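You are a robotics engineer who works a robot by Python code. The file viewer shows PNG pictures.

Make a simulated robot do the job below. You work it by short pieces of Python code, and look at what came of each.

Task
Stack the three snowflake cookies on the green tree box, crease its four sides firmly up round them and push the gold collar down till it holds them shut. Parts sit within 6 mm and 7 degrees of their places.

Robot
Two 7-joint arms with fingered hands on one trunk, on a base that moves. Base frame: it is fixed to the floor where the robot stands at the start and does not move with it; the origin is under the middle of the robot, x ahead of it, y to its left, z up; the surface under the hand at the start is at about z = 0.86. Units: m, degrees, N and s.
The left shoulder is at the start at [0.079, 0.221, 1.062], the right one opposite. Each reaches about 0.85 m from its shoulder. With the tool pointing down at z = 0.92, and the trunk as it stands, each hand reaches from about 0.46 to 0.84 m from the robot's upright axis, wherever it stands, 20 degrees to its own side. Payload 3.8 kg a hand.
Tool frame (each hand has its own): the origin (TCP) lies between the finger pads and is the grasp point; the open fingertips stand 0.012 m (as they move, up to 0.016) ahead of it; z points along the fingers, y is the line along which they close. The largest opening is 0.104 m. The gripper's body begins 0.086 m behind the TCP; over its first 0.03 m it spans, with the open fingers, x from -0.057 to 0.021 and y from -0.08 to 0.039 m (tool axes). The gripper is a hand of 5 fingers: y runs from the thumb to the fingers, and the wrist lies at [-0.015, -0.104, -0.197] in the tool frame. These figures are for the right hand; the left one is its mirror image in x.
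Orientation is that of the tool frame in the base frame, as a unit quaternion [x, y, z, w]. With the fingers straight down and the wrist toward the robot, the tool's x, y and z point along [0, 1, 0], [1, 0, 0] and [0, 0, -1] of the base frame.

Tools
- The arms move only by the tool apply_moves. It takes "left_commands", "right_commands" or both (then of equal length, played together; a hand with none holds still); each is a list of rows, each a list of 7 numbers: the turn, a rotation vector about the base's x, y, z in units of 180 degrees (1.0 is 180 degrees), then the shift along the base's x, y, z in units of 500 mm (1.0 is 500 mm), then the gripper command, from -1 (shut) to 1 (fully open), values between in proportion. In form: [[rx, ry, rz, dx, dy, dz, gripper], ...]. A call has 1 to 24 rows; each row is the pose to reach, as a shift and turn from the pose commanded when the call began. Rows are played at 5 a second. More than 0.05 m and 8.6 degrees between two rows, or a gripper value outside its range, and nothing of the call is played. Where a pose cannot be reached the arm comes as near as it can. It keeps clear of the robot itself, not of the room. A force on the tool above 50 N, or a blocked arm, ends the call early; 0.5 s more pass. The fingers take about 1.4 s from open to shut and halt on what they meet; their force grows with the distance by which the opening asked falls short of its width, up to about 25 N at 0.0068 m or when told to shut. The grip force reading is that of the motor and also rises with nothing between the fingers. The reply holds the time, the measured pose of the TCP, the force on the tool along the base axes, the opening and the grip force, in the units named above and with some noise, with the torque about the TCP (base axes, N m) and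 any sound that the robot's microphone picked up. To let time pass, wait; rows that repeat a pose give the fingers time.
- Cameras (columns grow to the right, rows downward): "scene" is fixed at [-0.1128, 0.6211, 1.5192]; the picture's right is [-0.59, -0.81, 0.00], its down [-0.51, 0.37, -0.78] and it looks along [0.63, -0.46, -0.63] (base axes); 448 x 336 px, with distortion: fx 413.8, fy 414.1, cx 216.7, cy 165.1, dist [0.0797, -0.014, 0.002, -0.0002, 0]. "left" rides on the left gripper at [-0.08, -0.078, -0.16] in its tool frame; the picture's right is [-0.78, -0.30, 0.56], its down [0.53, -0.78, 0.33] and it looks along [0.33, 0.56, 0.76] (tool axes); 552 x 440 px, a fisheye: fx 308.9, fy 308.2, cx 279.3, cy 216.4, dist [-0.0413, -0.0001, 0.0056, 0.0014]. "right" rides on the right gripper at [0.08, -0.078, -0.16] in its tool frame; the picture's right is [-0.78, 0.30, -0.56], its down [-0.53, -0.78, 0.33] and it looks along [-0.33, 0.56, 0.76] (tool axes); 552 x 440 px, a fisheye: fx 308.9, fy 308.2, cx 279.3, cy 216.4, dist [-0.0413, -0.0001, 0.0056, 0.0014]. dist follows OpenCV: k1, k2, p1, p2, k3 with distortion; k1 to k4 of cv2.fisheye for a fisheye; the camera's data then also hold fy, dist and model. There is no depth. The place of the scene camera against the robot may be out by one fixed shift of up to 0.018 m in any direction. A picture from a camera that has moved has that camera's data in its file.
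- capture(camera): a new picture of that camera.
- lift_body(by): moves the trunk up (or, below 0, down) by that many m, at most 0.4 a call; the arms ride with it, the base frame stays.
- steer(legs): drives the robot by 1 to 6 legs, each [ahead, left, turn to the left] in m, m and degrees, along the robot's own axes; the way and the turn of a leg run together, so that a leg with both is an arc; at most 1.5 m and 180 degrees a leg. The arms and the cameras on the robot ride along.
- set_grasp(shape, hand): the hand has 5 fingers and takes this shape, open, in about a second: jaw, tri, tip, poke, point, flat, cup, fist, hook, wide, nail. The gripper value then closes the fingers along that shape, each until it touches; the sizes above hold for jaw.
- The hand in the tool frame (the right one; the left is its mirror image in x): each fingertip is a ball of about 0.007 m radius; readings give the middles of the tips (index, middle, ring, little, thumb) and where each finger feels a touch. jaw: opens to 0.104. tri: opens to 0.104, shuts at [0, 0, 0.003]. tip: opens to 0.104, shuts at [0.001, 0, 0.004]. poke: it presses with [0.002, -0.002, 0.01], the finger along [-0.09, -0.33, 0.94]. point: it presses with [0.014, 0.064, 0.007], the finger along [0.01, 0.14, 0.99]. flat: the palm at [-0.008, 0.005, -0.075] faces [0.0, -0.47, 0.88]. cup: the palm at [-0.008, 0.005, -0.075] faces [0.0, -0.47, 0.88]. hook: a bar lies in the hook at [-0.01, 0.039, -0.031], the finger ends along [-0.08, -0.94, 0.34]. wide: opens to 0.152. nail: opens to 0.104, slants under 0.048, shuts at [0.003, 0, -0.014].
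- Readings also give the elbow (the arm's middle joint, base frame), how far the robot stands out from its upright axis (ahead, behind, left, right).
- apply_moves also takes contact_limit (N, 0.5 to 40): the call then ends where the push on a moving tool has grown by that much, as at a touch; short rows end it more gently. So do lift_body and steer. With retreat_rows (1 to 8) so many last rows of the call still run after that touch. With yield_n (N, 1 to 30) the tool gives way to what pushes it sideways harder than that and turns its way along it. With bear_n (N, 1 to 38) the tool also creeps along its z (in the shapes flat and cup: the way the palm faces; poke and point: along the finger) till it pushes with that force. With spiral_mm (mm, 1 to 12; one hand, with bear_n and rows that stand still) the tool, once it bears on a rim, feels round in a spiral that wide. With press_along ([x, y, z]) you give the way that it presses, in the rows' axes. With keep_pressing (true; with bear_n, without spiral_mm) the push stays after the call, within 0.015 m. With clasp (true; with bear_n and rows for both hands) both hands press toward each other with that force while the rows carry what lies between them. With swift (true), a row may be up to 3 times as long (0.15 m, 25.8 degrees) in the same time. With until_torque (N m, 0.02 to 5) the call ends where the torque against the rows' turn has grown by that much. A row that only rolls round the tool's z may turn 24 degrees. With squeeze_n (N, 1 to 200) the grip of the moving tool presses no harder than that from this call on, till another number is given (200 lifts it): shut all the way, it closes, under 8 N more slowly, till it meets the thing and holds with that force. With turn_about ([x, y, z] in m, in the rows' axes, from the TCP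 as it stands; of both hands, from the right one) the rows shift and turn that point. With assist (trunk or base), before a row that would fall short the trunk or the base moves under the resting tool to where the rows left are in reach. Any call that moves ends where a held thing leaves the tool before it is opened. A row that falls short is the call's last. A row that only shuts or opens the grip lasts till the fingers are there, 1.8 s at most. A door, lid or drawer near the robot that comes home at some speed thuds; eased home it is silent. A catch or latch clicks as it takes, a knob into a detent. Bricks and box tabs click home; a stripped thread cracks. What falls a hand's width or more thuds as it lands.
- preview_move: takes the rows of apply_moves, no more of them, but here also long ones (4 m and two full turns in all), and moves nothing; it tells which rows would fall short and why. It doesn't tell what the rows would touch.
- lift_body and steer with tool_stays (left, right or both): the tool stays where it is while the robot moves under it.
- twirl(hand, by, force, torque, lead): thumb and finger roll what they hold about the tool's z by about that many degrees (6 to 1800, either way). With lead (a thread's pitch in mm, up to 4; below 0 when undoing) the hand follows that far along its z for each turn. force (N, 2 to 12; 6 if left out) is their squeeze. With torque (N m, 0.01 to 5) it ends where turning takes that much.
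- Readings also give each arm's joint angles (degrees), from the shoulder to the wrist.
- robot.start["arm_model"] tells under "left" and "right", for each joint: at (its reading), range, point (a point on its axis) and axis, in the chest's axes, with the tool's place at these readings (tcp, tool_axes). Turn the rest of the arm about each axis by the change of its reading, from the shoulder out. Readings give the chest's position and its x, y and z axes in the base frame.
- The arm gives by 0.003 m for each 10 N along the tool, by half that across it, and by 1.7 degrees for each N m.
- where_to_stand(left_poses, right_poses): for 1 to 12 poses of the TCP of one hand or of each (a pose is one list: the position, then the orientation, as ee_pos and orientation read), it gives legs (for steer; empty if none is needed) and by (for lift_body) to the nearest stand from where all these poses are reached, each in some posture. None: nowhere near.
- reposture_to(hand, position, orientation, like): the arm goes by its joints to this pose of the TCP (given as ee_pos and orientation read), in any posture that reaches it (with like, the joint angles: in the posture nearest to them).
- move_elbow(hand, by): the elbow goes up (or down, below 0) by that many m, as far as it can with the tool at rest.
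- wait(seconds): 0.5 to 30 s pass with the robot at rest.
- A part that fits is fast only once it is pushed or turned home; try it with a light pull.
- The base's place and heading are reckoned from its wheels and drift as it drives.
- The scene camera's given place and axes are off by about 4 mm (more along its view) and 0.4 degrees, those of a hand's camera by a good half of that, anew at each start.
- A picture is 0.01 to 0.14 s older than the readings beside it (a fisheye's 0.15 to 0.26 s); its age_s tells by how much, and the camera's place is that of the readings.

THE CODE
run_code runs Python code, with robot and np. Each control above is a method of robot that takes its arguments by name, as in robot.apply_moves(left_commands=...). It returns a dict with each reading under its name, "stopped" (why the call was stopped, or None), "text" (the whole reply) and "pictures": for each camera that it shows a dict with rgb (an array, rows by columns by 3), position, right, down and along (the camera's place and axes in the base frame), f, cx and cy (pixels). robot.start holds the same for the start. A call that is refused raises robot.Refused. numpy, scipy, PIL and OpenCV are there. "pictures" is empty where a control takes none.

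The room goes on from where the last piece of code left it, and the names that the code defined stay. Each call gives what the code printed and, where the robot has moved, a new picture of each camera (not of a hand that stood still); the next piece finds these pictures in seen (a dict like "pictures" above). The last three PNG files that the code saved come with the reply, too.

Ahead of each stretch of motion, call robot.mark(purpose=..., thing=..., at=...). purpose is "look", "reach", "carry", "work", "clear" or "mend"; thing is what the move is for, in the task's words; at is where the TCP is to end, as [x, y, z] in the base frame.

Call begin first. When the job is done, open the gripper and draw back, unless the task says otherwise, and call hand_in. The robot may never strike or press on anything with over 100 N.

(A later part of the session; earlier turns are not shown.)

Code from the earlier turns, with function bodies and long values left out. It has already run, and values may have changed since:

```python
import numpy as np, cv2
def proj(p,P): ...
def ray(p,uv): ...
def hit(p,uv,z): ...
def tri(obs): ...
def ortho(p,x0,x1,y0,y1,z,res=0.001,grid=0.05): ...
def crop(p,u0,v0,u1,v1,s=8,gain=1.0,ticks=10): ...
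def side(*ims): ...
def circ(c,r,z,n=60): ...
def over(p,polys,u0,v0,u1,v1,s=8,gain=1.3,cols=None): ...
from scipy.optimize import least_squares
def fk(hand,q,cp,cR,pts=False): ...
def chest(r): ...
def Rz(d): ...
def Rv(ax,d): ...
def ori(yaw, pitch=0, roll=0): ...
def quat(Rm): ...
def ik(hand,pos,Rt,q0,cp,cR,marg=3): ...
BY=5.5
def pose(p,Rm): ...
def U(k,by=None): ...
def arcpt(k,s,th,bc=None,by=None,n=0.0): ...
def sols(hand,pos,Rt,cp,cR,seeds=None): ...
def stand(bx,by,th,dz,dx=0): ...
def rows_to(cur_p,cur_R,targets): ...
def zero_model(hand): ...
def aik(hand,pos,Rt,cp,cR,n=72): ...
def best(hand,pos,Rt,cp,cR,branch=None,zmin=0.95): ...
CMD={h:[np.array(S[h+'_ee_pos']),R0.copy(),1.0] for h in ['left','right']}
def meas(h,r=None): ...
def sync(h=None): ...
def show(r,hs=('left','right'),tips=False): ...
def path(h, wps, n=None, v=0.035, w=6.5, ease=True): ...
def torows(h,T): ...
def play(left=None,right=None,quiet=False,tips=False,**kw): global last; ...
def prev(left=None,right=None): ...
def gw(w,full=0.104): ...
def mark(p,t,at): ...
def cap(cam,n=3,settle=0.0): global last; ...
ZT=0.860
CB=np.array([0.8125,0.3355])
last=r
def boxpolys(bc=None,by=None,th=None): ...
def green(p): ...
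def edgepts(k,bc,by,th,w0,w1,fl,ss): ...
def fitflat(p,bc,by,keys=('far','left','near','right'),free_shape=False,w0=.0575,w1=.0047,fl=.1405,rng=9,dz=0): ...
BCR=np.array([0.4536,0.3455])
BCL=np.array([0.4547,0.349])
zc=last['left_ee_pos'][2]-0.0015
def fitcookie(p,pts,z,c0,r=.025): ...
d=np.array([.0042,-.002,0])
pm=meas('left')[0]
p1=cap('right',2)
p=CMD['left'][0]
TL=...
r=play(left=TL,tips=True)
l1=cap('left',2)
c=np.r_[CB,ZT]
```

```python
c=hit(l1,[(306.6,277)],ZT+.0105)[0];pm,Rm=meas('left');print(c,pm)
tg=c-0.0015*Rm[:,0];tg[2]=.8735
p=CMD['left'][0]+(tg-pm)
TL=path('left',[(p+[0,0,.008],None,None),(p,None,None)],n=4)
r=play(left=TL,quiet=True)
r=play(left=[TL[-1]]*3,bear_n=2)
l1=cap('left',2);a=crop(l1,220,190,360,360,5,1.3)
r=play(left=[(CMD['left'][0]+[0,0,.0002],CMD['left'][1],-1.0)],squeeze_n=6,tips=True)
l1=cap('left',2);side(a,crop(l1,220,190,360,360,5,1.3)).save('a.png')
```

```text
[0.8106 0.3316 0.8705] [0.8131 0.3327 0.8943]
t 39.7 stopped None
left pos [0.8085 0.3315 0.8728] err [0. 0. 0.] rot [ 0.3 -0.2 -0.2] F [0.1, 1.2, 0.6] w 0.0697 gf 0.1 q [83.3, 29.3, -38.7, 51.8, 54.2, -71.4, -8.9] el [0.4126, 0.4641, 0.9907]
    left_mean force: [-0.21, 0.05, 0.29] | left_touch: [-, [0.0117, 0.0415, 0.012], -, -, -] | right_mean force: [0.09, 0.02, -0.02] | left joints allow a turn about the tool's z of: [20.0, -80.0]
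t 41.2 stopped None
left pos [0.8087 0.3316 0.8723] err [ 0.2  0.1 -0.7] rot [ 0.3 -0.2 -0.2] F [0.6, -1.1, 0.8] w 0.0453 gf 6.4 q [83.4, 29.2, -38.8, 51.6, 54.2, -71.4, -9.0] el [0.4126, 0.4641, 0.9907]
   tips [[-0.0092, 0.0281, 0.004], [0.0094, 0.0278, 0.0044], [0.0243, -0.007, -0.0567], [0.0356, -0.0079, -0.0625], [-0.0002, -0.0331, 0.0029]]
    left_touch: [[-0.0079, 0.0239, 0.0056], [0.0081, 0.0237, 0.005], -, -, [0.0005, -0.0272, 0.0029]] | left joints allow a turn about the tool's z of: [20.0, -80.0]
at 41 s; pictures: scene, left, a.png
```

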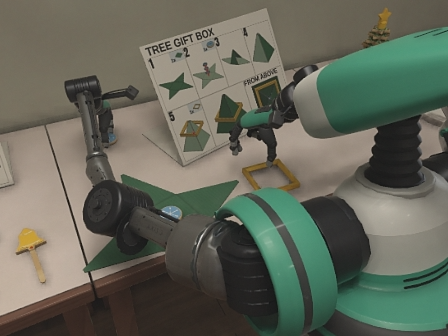

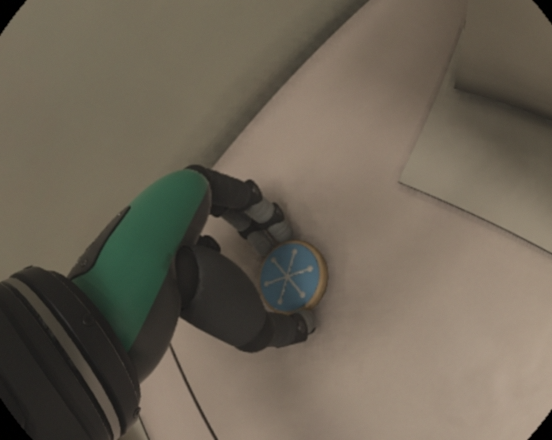

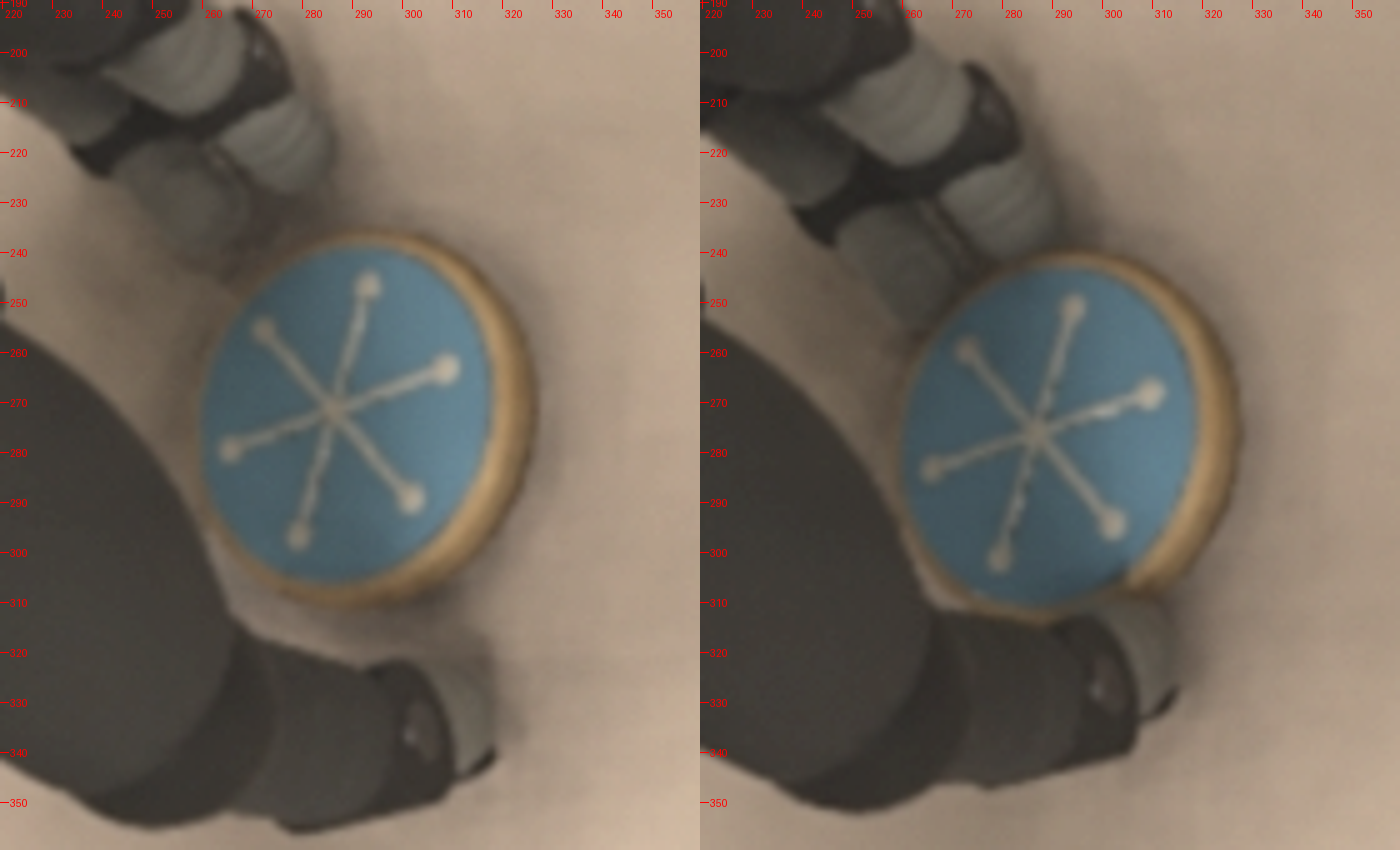

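```python
mark('carry','snowflake cookie',[.456,.3455,.893])
p=CMD['left'][0]
TL=path('left',[(p+[-.002,0,.02],None,None),([.72,.35,.925],ori(-32),None),([.50,.35,.922],ori(-58),None),([.4555,.3445,.905],ori(-62,-.6),None)],n=18)
r=play(left=TL,tips=True)
l1=cap('left',3);p1=cap('right',3)
print(fitflat(l1,BCL,BY,free_shape=True),fitflat(p1,BCR,BY,free_shape=True))
side(crop(l1,230,200,370,360,6,1.3),crop(p1,40,40,160,140,8,1.4)).save('a.png')
```

```text
t 45.3 stopped None
left pos [0.457  0.3452 0.9036] err [ 1.5  0.7 -1.4] rot [0.3 0.1 0. ] F [0.8, -0.5, -0.1] w 0.0441 gf 6.4 q [8.6, 70.1, 20.5, 135.7, 93.0, -78.6, -11.2] el [0.2061, 0.653, 0.9707]
   tips [[-0.0092, 0.0281, 0.004], [0.0094, 0.0278, 0.0044], [0.025, -0.0045, -0.0645], [0.0366, -0.0045, -0.0695], [-0.0001, -0.0324, 0.0036]]
    left_touch: [[-0.0081, 0.0228, 0.0034], [0.0073, 0.0228, 0.0036], -, -, [0.0012, -0.026, 0.003]] | left joints allow a turn about the tool's z of: [180.0, -20.0]
(array([0.4542, 0.3468, 5.5825, 0.0579, 0.0044, 0.1388]), 46, np.float64(0.13)) (array([0.4545, 0.3468, 5.4575, 0.0593, 0.0045, 0.1415]), 79, np.float64(0.3))
at 45 s; pictures: scene, left, a.png
```

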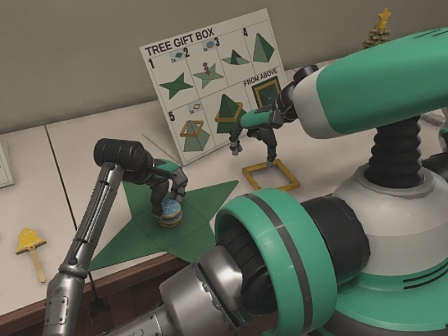

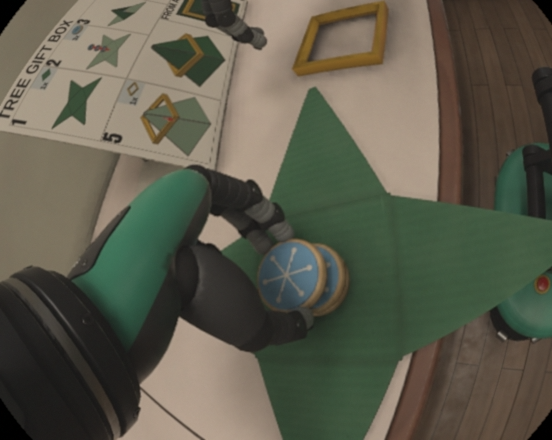

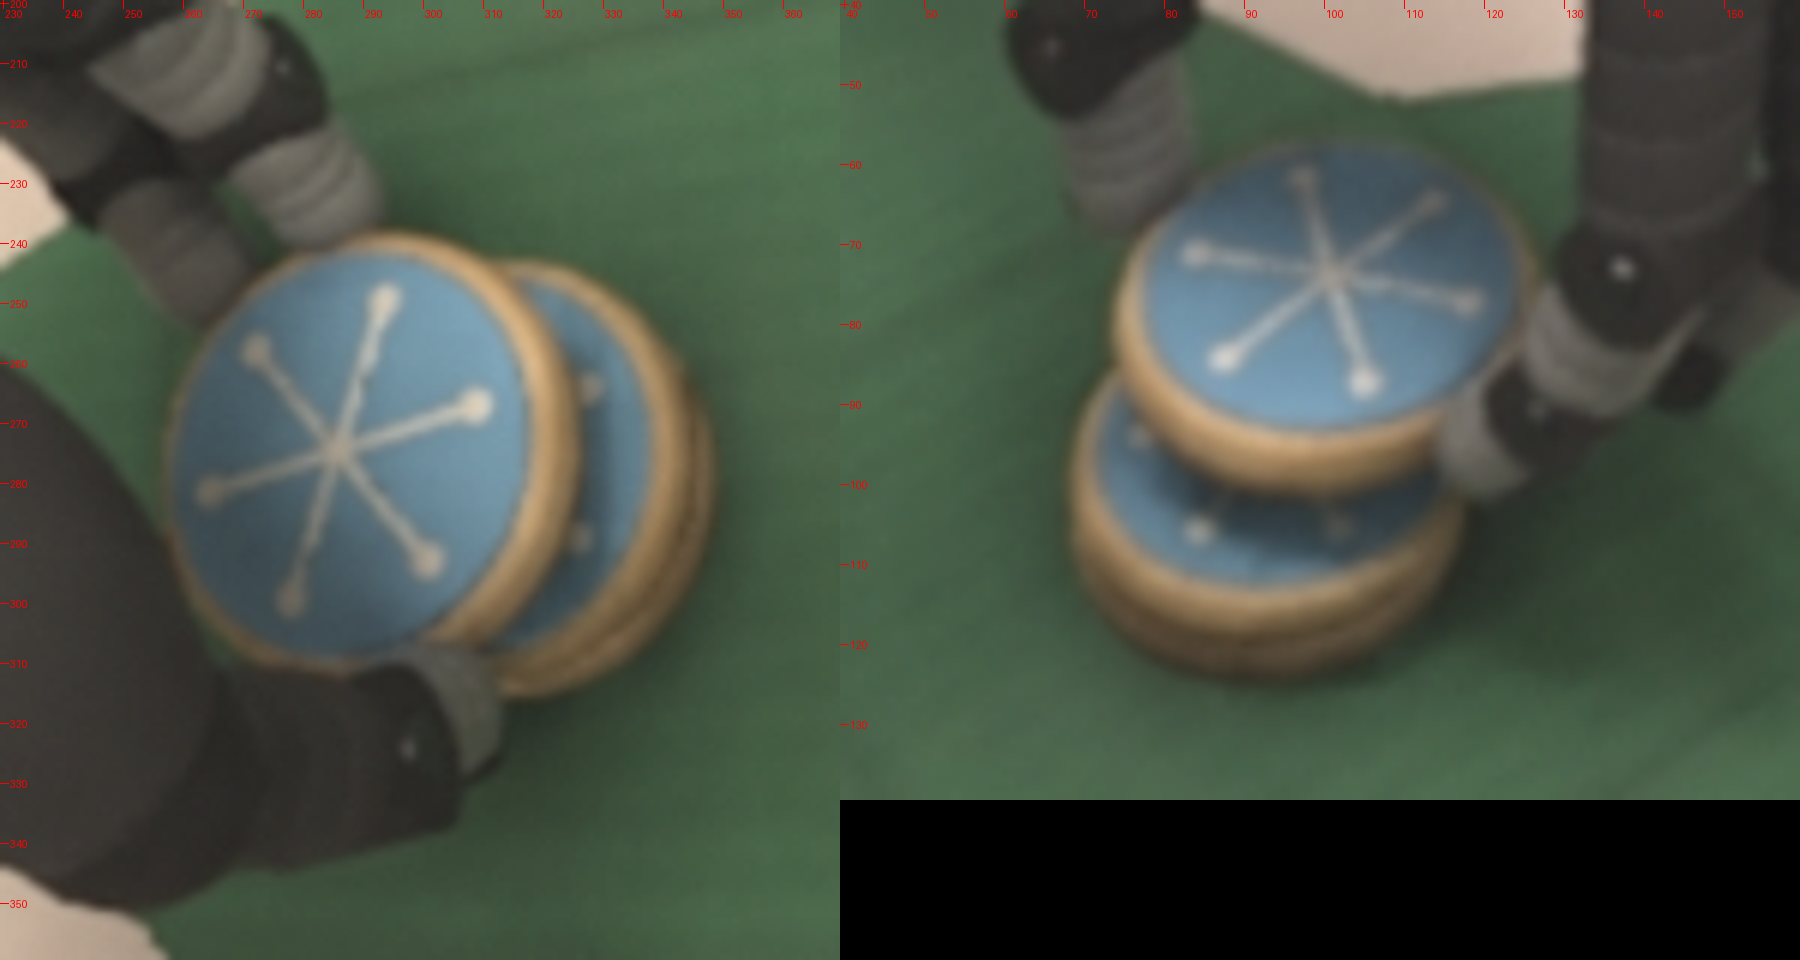

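```python
pm=meas('left')[0];zc=pm[2]-0.0012
a=hit(l1,[(285.7,274.6)],zc)[0];b=hit(p1,[(100.8,73.7)],zc)[0]
da=np.array([.4545,.3468])-a[:2];db=np.array([.4548,.3466])-b[:2];print(da,db,tri([(l1,(285.7,274.6)),(p1,(100.8,73.7))]))
d=(da+db)/2
p=CMD['left'][0]+np.r_[d,0];p[2]=CMD['left'][0][2]-(pm[2]-.8925)
TL=path('left',[(p+[0,0,.005],None,None),(p,None,None)],n=4)
r=play(left=TL,quiet=True)
r=play(left=[TL[-1]]*3,bear_n=2,tips=True)
l1=cap('left',2);p1=cap('right',2)
print(fitflat(l1,BCL,BY,free_shape=True),hit(l1,[(285.7,274.6)],r['left_ee_pos'][2]-.0012))
side(crop(l1,230,200,370,360,5,1.3),crop(p1,40,40,160,140,8,1.4)).save('a.png')
```

```text
[-0.0037 -0.0011] [-0.0051 -0.0015] (array([0.4592, 0.3479, 0.9022]), [array([-1.2, -0. ]), array([-0.6,  0.6])])
t 47.1 stopped None
left pos [0.4507 0.3431 0.8936] err [0. 0. 0.] rot [0.2 0.1 0. ] F [-0.7, -0.8, 3.1] w 0.0441 gf 6.1 q [6.3, 68.1, 21.2, 136.9, 90.9, -78.7, -11.4] el [0.1987, 0.6499, 0.9612]
   tips [[-0.0091, 0.0272, 0.0039], [0.0094, 0.0278, 0.0044], [0.0258, -0.0032, -0.0659], [0.037, -0.0045, -0.0712], [-0.0011, -0.032, 0.0035]]
    left_mean force: [-0.22, -0.34, 1.8] | left_touch: [[-0.0086, 0.0236, 0.0033], [0.0079, 0.0232, 0.0038], -, -, [0.0002, -0.0266, 0.0029]] | right_mean force: [0.21, -0.28, -0.02] | left joints allow a turn about the tool's z of: [180.0, -20.0]
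(array([0.4558, 0.3467, 5.7273, 0.0575, 0.0044, 0.1387]), 45, np.float64(0.14)) [[0.4517 0.3461 0.8924]]
at 47 s; pictures: scene, left, a.png
```

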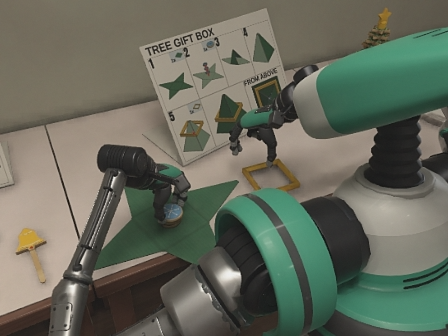

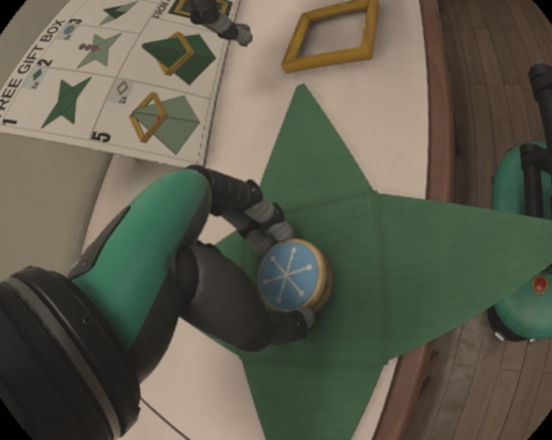

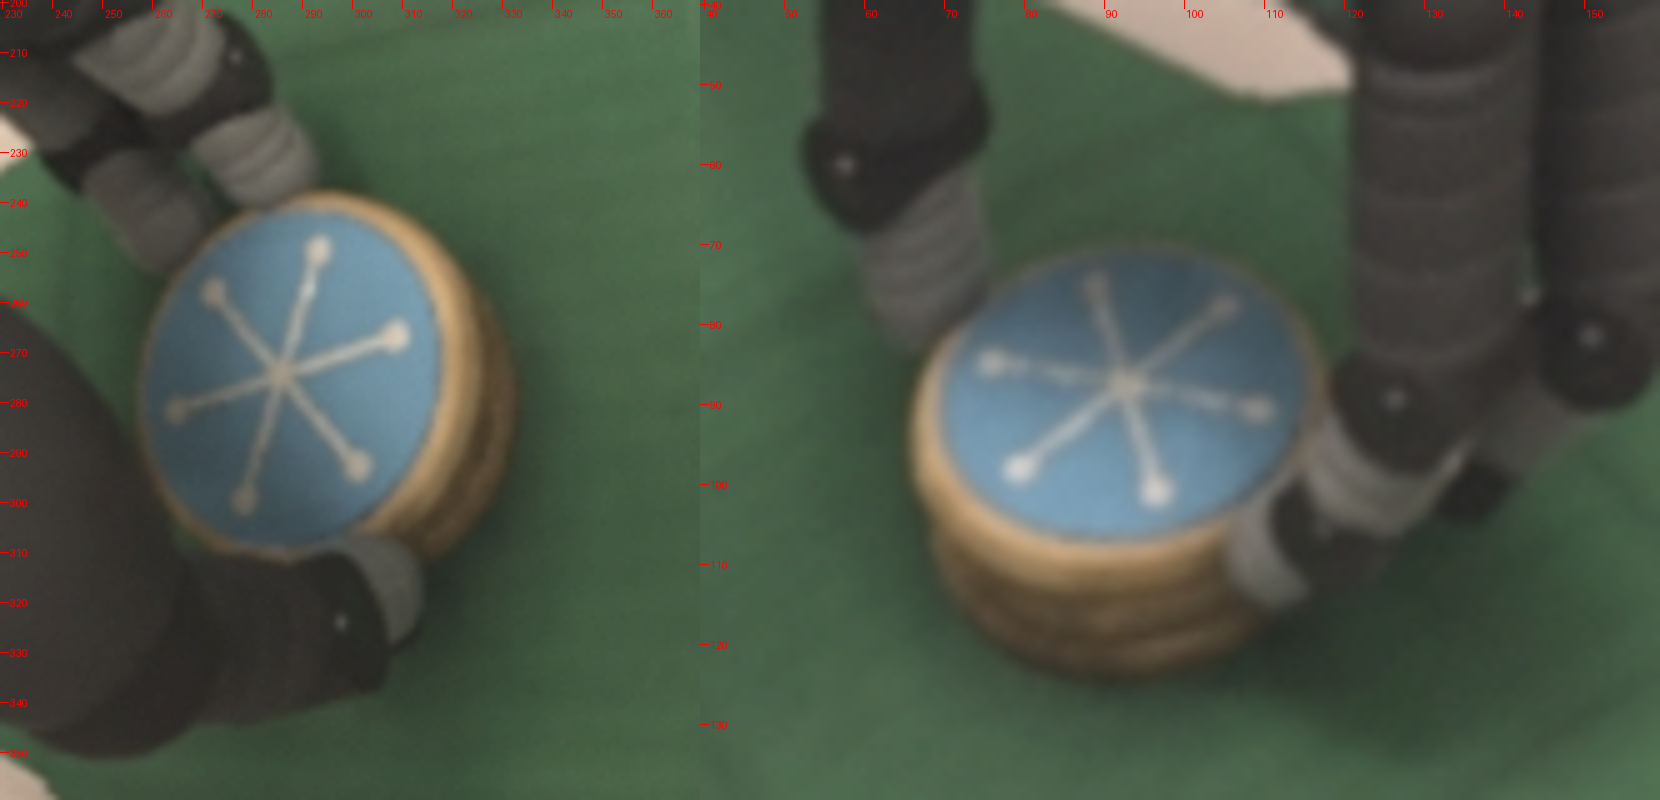

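```python
pm=meas('left')[0];zc=pm[2]-0.0012
b=hit(p1,[(92.8,87.3)],zc)[0];print(b,tri([(l1,(285.7,274.6)),(p1,(92.8,87.3))]))
d=np.array([.0025,.0015,0]);p=CMD['left'][0]
TL=[(p+[0,0,.0016]+d*.2,CMD['left'][1],-1.),(p+d+[0,0,.0014],CMD['left'][1],-1.),(p+d+[0,0,0.0002],CMD['left'][1],-1.)]
r=play(left=TL)
l1=cap('left',2);p1=cap('right',2)
print(fitflat(l1,BCL,BY,free_shape=True),hit(l1,[(285.7,274.6)],r['left_ee_pos'][2]-.0012))
side(crop(l1,230,200,370,360,5,1.3),crop(p1,40,40,160,140,8,1.4)).save('a.png')
```

```text
[0.4508 0.3442 0.8924] (array([0.4522, 0.3458, 0.8907]), [array([ 0.8, -0. ]), array([ 0.4, -0.5])])
t 47.7 stopped None
left pos [0.4522 0.3457 0.8949] err [-1.   1.1  1.1] rot [0.2 0.1 0. ] F [0.5, 0.8, 0.7] w 0.0442 gf 5.9 q [6.4, 68.1, 21.3, 136.5, 91.1, -78.9, -11.8] el [0.1987, 0.6499, 0.9612]
    left_touch: [[-0.0082, 0.0229, 0.0031], [0.0081, 0.0233, 0.0048], -, -, [-0.0003, -0.0268, 0.0027]] | left joints allow a turn about the tool's z of: [180.0, -20.0]
(array([0.4565, 0.347 , 5.7591, 0.0576, 0.0046, 0.1392]), 44, np.float64(0.12)) [[0.4526 0.3473 0.8937]]
at 48 s; pictures: scene, a.png
```

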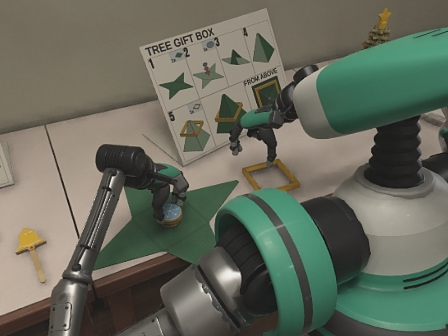

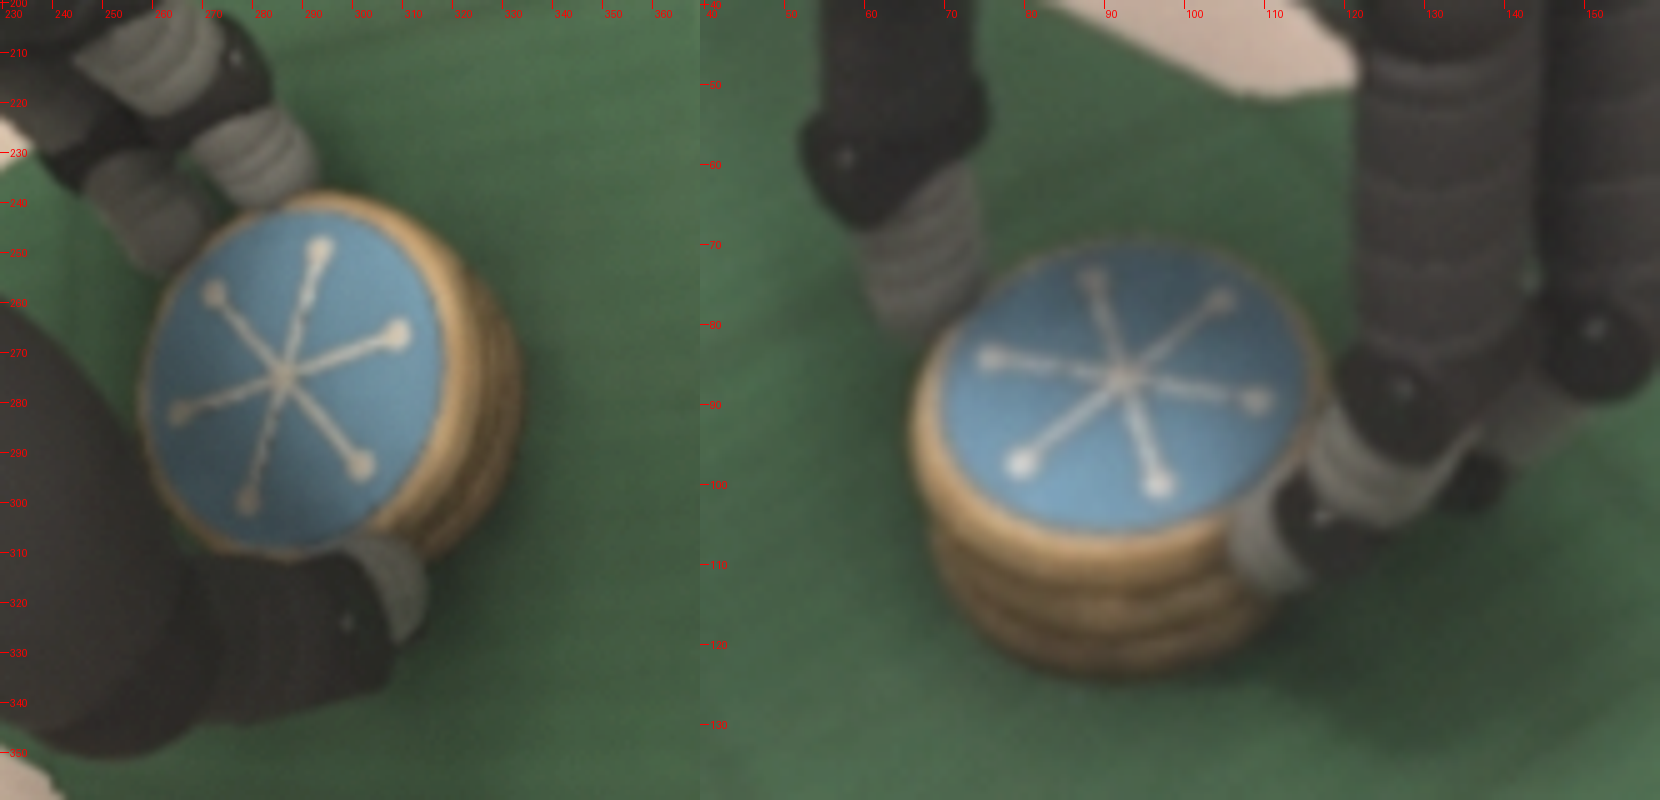

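```python
l1=cap('left',2);p1=cap('right',2)
print(fitflat(l1,BCL,BY,free_shape=True),hit(l1,[(286,275)],.8925),l1['age_s'],l1['rs'][-1]['taken'])
side(over(l1,[circ([.4558,.3467],.025,ZT+.029)],230,200,370,360,5,1.3),over(p1,[circ([.4546,.3468],.025,ZT+.029),circ([.4546,.3468],.001,ZT+.032),circ([.4546,.3468],.025,ZT+.002)],40,40,160,140,8,1.4)).save('a.png')
```

```text
(array([0.4565, 0.347 , 5.7566, 0.0576, 0.0046, 0.1391]), 44, np.float64(0.11)) [[0.4531 0.3473 0.8925]] 0.191
at 48 s; pictures: a.png
```

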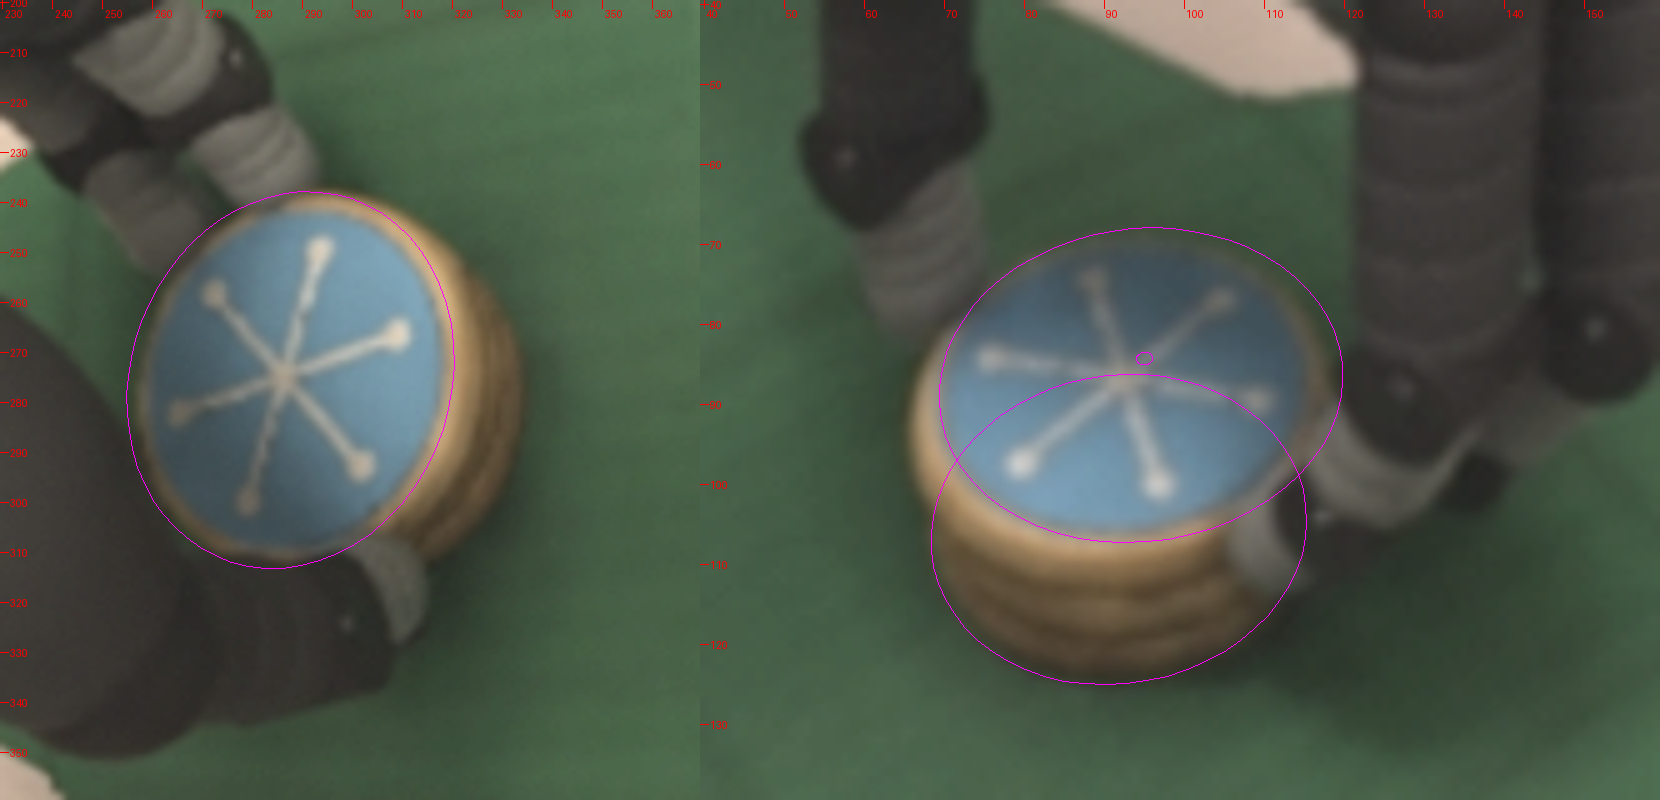

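```python
mark('clear','snowflake cookie',CMD['left'][0]+[0,0,.18])
p=CMD['left'][0]+[.0008,-.0003,-.0006]
r=play(left=[(p,CMD['left'][1],-1.),(p,CMD['left'][1],gw(.068))],quiet=True);print(r['left_gripper_width'],r['left_ee_pos'])
r=play(left=path('left',[(p+[0,0,.025],None,None)],n=3),quiet=True)
r=robot.lift_body(by=0.15);last=r;sync();show(r)
print(r['chest position'],r['chest axes'],r['trunk travel left (down, up)'],r['robot x, y, heading'],r['stands out'])
l1=cap('left',2);p1=cap('right',2)
fl_=fitflat(l1,BCL,BY,free_shape=True);fr_=fitflat(p1,BCR,BY,free_shape=True);print(fl_,fr_)
def around(p,P,half,s):
    u,v=proj(p,np.array(P,float)).round().astype(int);return (u-half,v-half,u+half,v+half,s)
side(*[over(p,[circ(f[0][:2],.025,ZT+.029),circ(f[0][:2],.001,ZT+.032),circ(f[0][:2],.025,ZT+.002)],*around(p,np.r_[f[0][:2],ZT+.02],40,10)) for p,f in ((l1,fl_),(p1,fr_))]).save('a.png')
```

```text
0.0683 [0.4541, 0.3444, 0.8916]
t 52.9 stopped None
left pos [0.4555 0.3453 1.067 ] err [0. 0. 0.] rot [0. 0. 0.] F [-0.8, -0.5, 0.1] w 0.0683 gf 0.1 q [23.3, 69.7, -4.4, 126.3, 90.9, -78.4, -12.4] el [0.1992, 0.6492, 1.1371]
right pos [0.4447 0.1297 1.0972] err [0. 0. 0.] rot [0. 0. 0.] F [-0.3, -1.4, -0.3] w 0.0677 gf 0.1 q [96.2, 34.4, -79.6, 119.5, -113.0, 78.2, -123.3] el [0.2478, -0.2276, 1.2399]
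[0.0155, 0.1786, 1.2257] [[0.9833, -0.1688, -0.0687], [0.1692, 0.9856, -0.0001], [0.0677, -0.0115, 0.9976]] [-0.3, 0.156] [0.0226, 0.1798, -9.9] [0.493, 0.338, 0.572, 0.419]
(array([0.4592, 0.3447, 5.6137, 0.0586, 0.0065, 0.1403]), 71, np.float64(0.2)) (array([0.4579, 0.3468, 5.4911, 0.0593, 0.0048, 0.1422]), 91, np.float64(0.21))
at 53 s; pictures: scene, right, left, a.png
```

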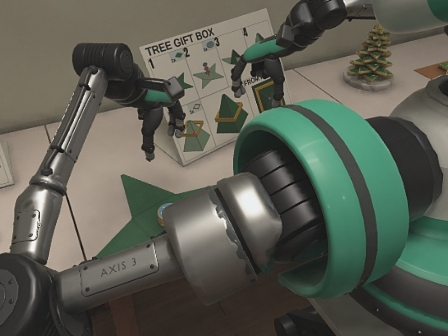

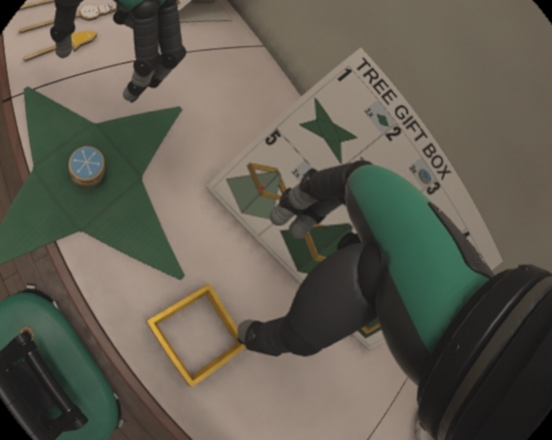

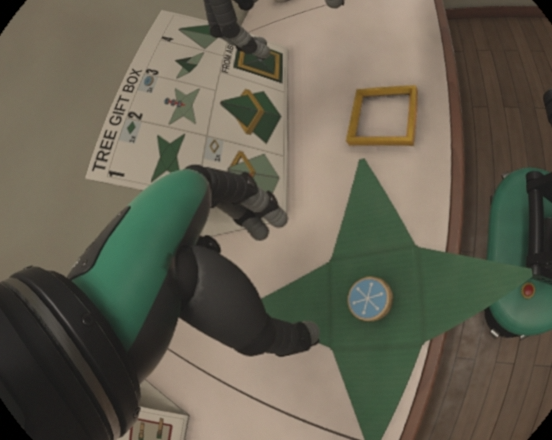

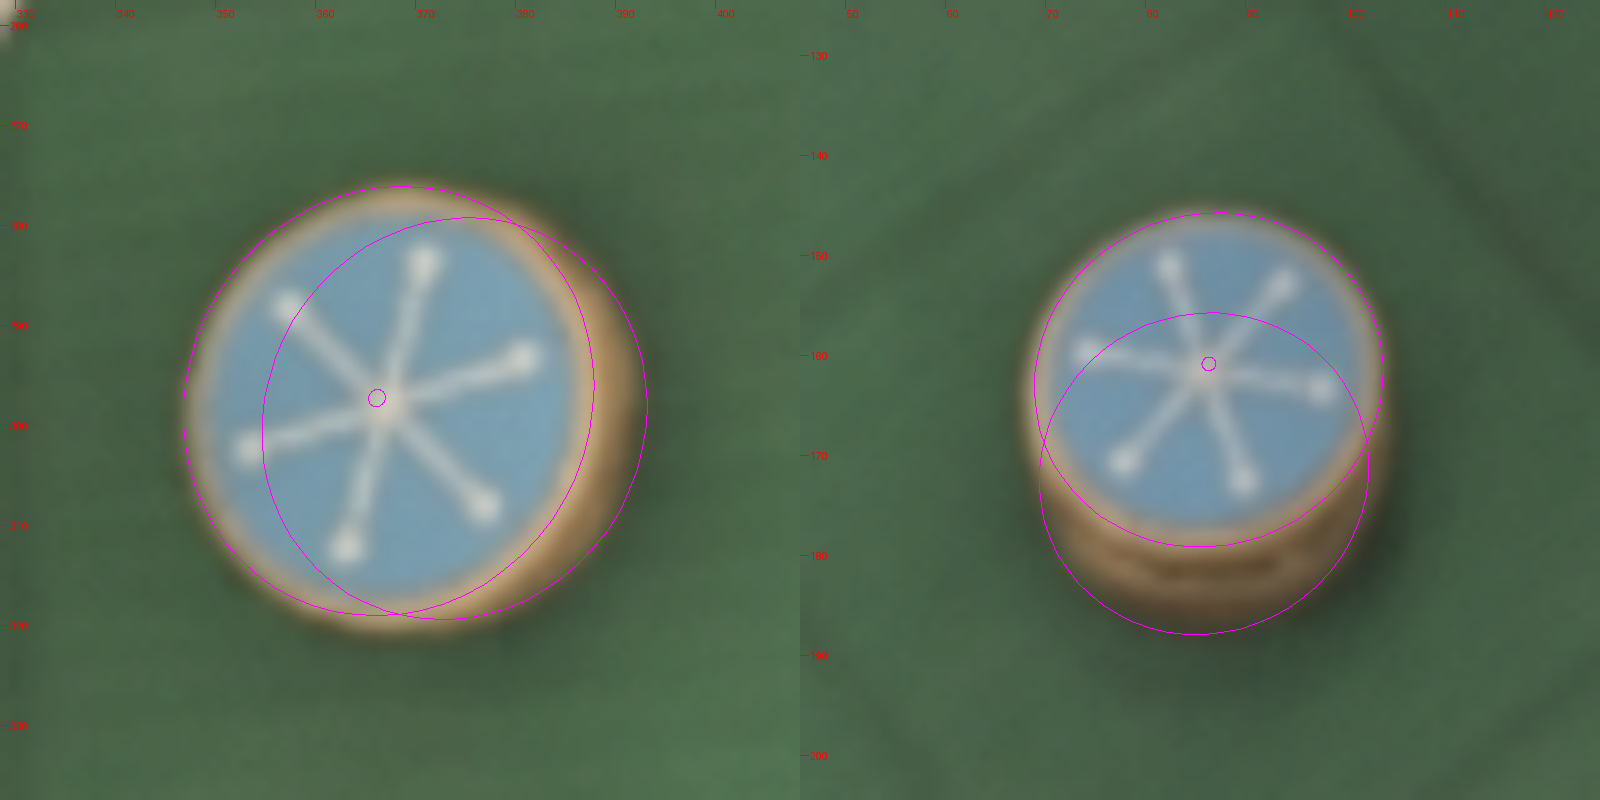

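```python
BC=np.array([0.4555,0.3465]);BY=5.6;FL=0.1405
cp,cR=chest(last);b0=np.array(last['robot x, y, heading'])
def stand2(bx,by,th,dz=0):
    c=Rz(-b0[2])@(cp-[b0[0],b0[1],0])+[0,0,dz];Rm=Rz(-b0[2])@cR
    return Rz(th)@c+[bx,by,0],Rz(th)@Rm
up=np.array([0,0,.005])
T={'Ll0':('left',arcpt('left',.115,0)+up,ori(5.5)),'Ll60':('left',arcpt('left',.115,60)+up,ori(5.5)),'Ll130':('left',arcpt('left',.115,130)+up,ori(5.5)),
'Lf0':('left',arcpt('far',.115,0)+up,ori(-84.5)),'Lf130':('left',arcpt('far',.115,130)+up,ori(-84.5)),
'Ln0':('left',arcpt('near',.115,0)+up,ori(-84.5)),'Ln60':('left',arcpt('near',.115,60)+up,ori(-84.5)),'Ln130':('left',arcpt('near',.115,130)+up,ori(-84.5)),
'Rc':('right',[.455,.35,.89],ori(60)),'Rr0':('right',arcpt('right',.115,0)+up,ori(5.5)),'Rr130':('right',arcpt('right',.115,130)+up,ori(5.5)),
'Rn0':('right',arcpt('near',.115,0)+up,ori(95.5)),'Rn60':('right',arcpt('near',.115,60)+up,ori(95.5)),'Rn130':('right',arcpt('near',.115,130)+up,ori(95.5)),'Rcol':('right',[.434,.08,.869],ori(-12)),'Rtop':('right',[.455,.35,1.03],ori(5.5))}
print(' '*28,' '.join(f'{k:>5}' for k in T))
for st in [tuple(b0)+(0,),tuple(b0)+(.06,),(0.02,.18,5,0),(0,.2,5,0),(0,.25,5,0),(-.03,.25,5,0),(-.03,.3,0,0),(0.02,.18,15,0)]:
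    c,Rm=stand2(*st)
    print(f'{str(np.round(st,2)):28}',' '.join(f'{best(h,p,Rt,c,Rm,-1 if h=="left" else 1)[0]:5.0f}' for h,p,Rt in T.values()))
```

```text
Ll0  Ll60 Ll130   Lf0 Lf130   Ln0  Ln60 Ln130    Rc   Rr0 Rr130   Rn0  Rn60 Rn130  Rcol  Rtop
[ 0.02  0.18 -9.9   0.  ]       14     3     5    38    25     1     3    32    16    27   -98    23    19   -98    24   -98
[ 0.02  0.18 -9.9   0.06]       22     7     9    28    29    10     7    35     8    21   -98    26    21   -98    17   -98
[0.02 0.18 5.   0.  ]           24    14    17   -99    38    11    14    46    34    22    25    21    17    32    16    27
[0.  0.2 5.  0. ]               26    18    23   -99    43    14    18    51    31    23    28    22    19    34    18    30
[0.   0.25 5.   0.  ]           24    17    26   -99    42    14    19    50    29    19    36    23    18    35    15    38
[-0.03  0.25  5.    0.  ]       30    24    32   -99    50    20    25    54    23    22    36    28    22    40    18    39
[-0.03  0.3   0.    0.  ]       25    20    33   -99    47    18    23    55    14    23    38    27    26    44    18    40
[ 0.02  0.18 15.    0.  ]       31    22    26   -99    48    18    23    51    37    19    33    23    15    25     9    35
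at 53 s; pictures: none, as the robot has not moved
```

```python
SP=0.113
pf=arcpt('far',SP,0);ph=arcpt('right',0.032,0);print(pf,ph)
mark('reach','far side of the tree box',pf+[0,0,.006])
r=robot.set_grasp(shape='nail',hand='left');r=robot.set_grasp(shape='nail',hand='right');last=r;show(r,tips=True)
CMD['left'][2]=CMD['right'][2]=1.0
TL=path('left',[(pf+[-.03,0,.085],ori(-80),gw(.055)),(pf+[0,0,.03],ori(BY-90),gw(.044))],n=12)
TR=path('right',[(ph+[0,-.02,.085],ori(38),gw(.06)),(ph+[0,0,.025],ori(42),gw(.05))],n=12)
prev(left=TL,right=TR)
```

```text
[0.6267 0.3633 0.861 ] [0.4644 0.2559 0.861 ]
t 54.8 stopped None
left pos [0.4549 0.3445 1.0668] err [-0.6 -0.8 -0.2] rot [-0.1 -0.3  0.1] F [-0.6, 0.6, 0.0] w 0.0974 gf 0.0 q [23.2, 69.7, -4.4, 126.3, 90.9, -78.4, -12.4] el [0.1966, 0.6515, 1.1348]
   tips [[-0.0004, 0.0596, 0.0018], [0.0085, -0.0038, -0.0474], [0.0251, -0.0067, -0.0558], [0.0371, -0.0081, -0.0619], [0.0006, -0.0592, 0.0013]]
right pos [0.4439 0.1281 1.0993] err [-0.8 -1.6  2.1] rot [-0.1 -0.1  0. ] F [0.5, -1.2, -0.4] w 0.1039 gf 0.1 q [96.3, 34.4, -79.6, 119.6, -112.9, 78.3, -123.2] el [0.2478, -0.2276, 1.2399]
   tips [[0.0009, 0.0582, 0.0015], [-0.0091, -0.0034, -0.0429], [-0.0248, -0.0072, -0.0551], [-0.0366, -0.0089, -0.0615], [0.0004, -0.0583, 0.0016]]
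every row is in reach
left fingertips at the last pose, as now bent (base frame): [[0.631, 0.304, 0.889], [0.634, 0.367, 0.938], [0.65, 0.372, 0.947], [0.662, 0.374, 0.953], [0.62, 0.421, 0.89]]
right fingertips at the last pose, as now bent (base frame): [[0.506, 0.295, 0.886], [0.466, 0.247, 0.932], [0.474, 0.233, 0.943], [0.481, 0.224, 0.95], [0.419, 0.216, 0.886]]
at 55 s; pictures: scene, right, left
```

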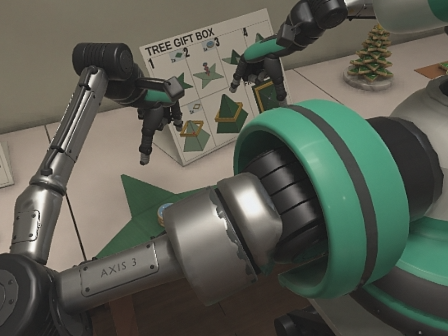

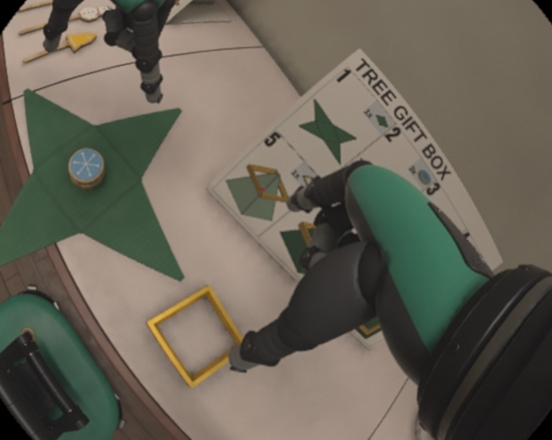

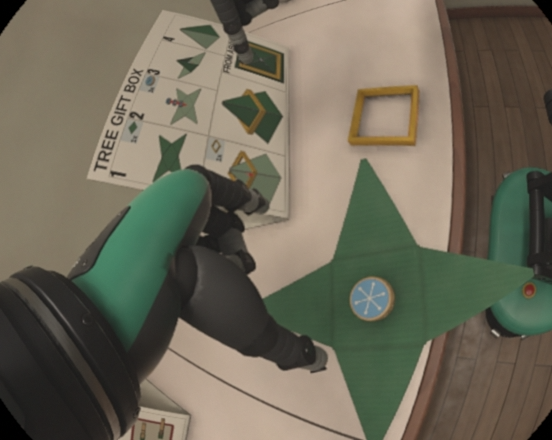

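```python
SP=0.118;pf=arcpt('far',SP,0)
TL=path('left',[(pf+[-.03,0,.085],ori(-80),gw(.052)),(pf+[0,0,.024],ori(BY-90),gw(.040))],n=12)
TR=path('right',[(ph+[0,-.02,.085],ori(38),gw(.06)),(ph+[0,0,.022],ori(42),gw(.05))],n=12)
r=play(left=TL,right=TR,tips=True)
l1=cap('left',2);p1=cap('right',2)
print(fitflat(l1,BC,BY,free_shape=True),fitflat(p1,BC,BY,free_shape=True))
side(over(l1,boxpolys(),200,170,400,370,5,1.4),crop(p1,180,150,380,350,4,1.4)).save('a.png')
```

```text
t 59.8 stopped None
left pos [0.6307 0.3623 0.8865] err [-1.  -1.5  1.5] rot [-0.1 -0.  -0.2] F [-0.1, 0.1, 0.9] w 0.0409 gf 0.2 q [50.6, 36.9, -30.6, 59.5, 82.0, -83.1, -72.9] el [0.3108, 0.5176, 1.0754]
   tips [[-0.0016, 0.0256, -0.0136], [0.0094, -0.0038, -0.0488], [0.024, -0.0071, -0.0569], [0.0362, -0.0078, -0.0632], [-0.0011, -0.0267, -0.0151]]
right pos [0.4626 0.2573 0.8851] err [-1.8  1.4  2.1] rot [-0.4 -0.1 -0.3] F [-0.3, -0.4, 0.0] w 0.0503 gf 0.1 q [78.3, 12.8, -97.4, 95.7, -131.7, 52.0, -135.7] el [0.2854, -0.1312, 1.1432]
   tips [[0.0003, 0.0325, -0.0116], [-0.0094, -0.0042, -0.0469], [-0.0248, -0.0072, -0.0551], [-0.0366, -0.0089, -0.0615], [0.0006, -0.0319, -0.0128]]
    left joints allow a turn about the tool's z of: [30.0, -210.0] | right joints allow a turn about the tool's z of: [100.0, -20.0]
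(array([0.4573, 0.3458, 5.5609, 0.0578, 0.0045, 0.1377]), 43, np.float64(0.07)) (array([0.4526, 0.3473, 5.604 , 0.0594, 0.006 , 0.1404]), 63, np.float64(0.3))
at 60 s; pictures: scene, right, left, a.png
```

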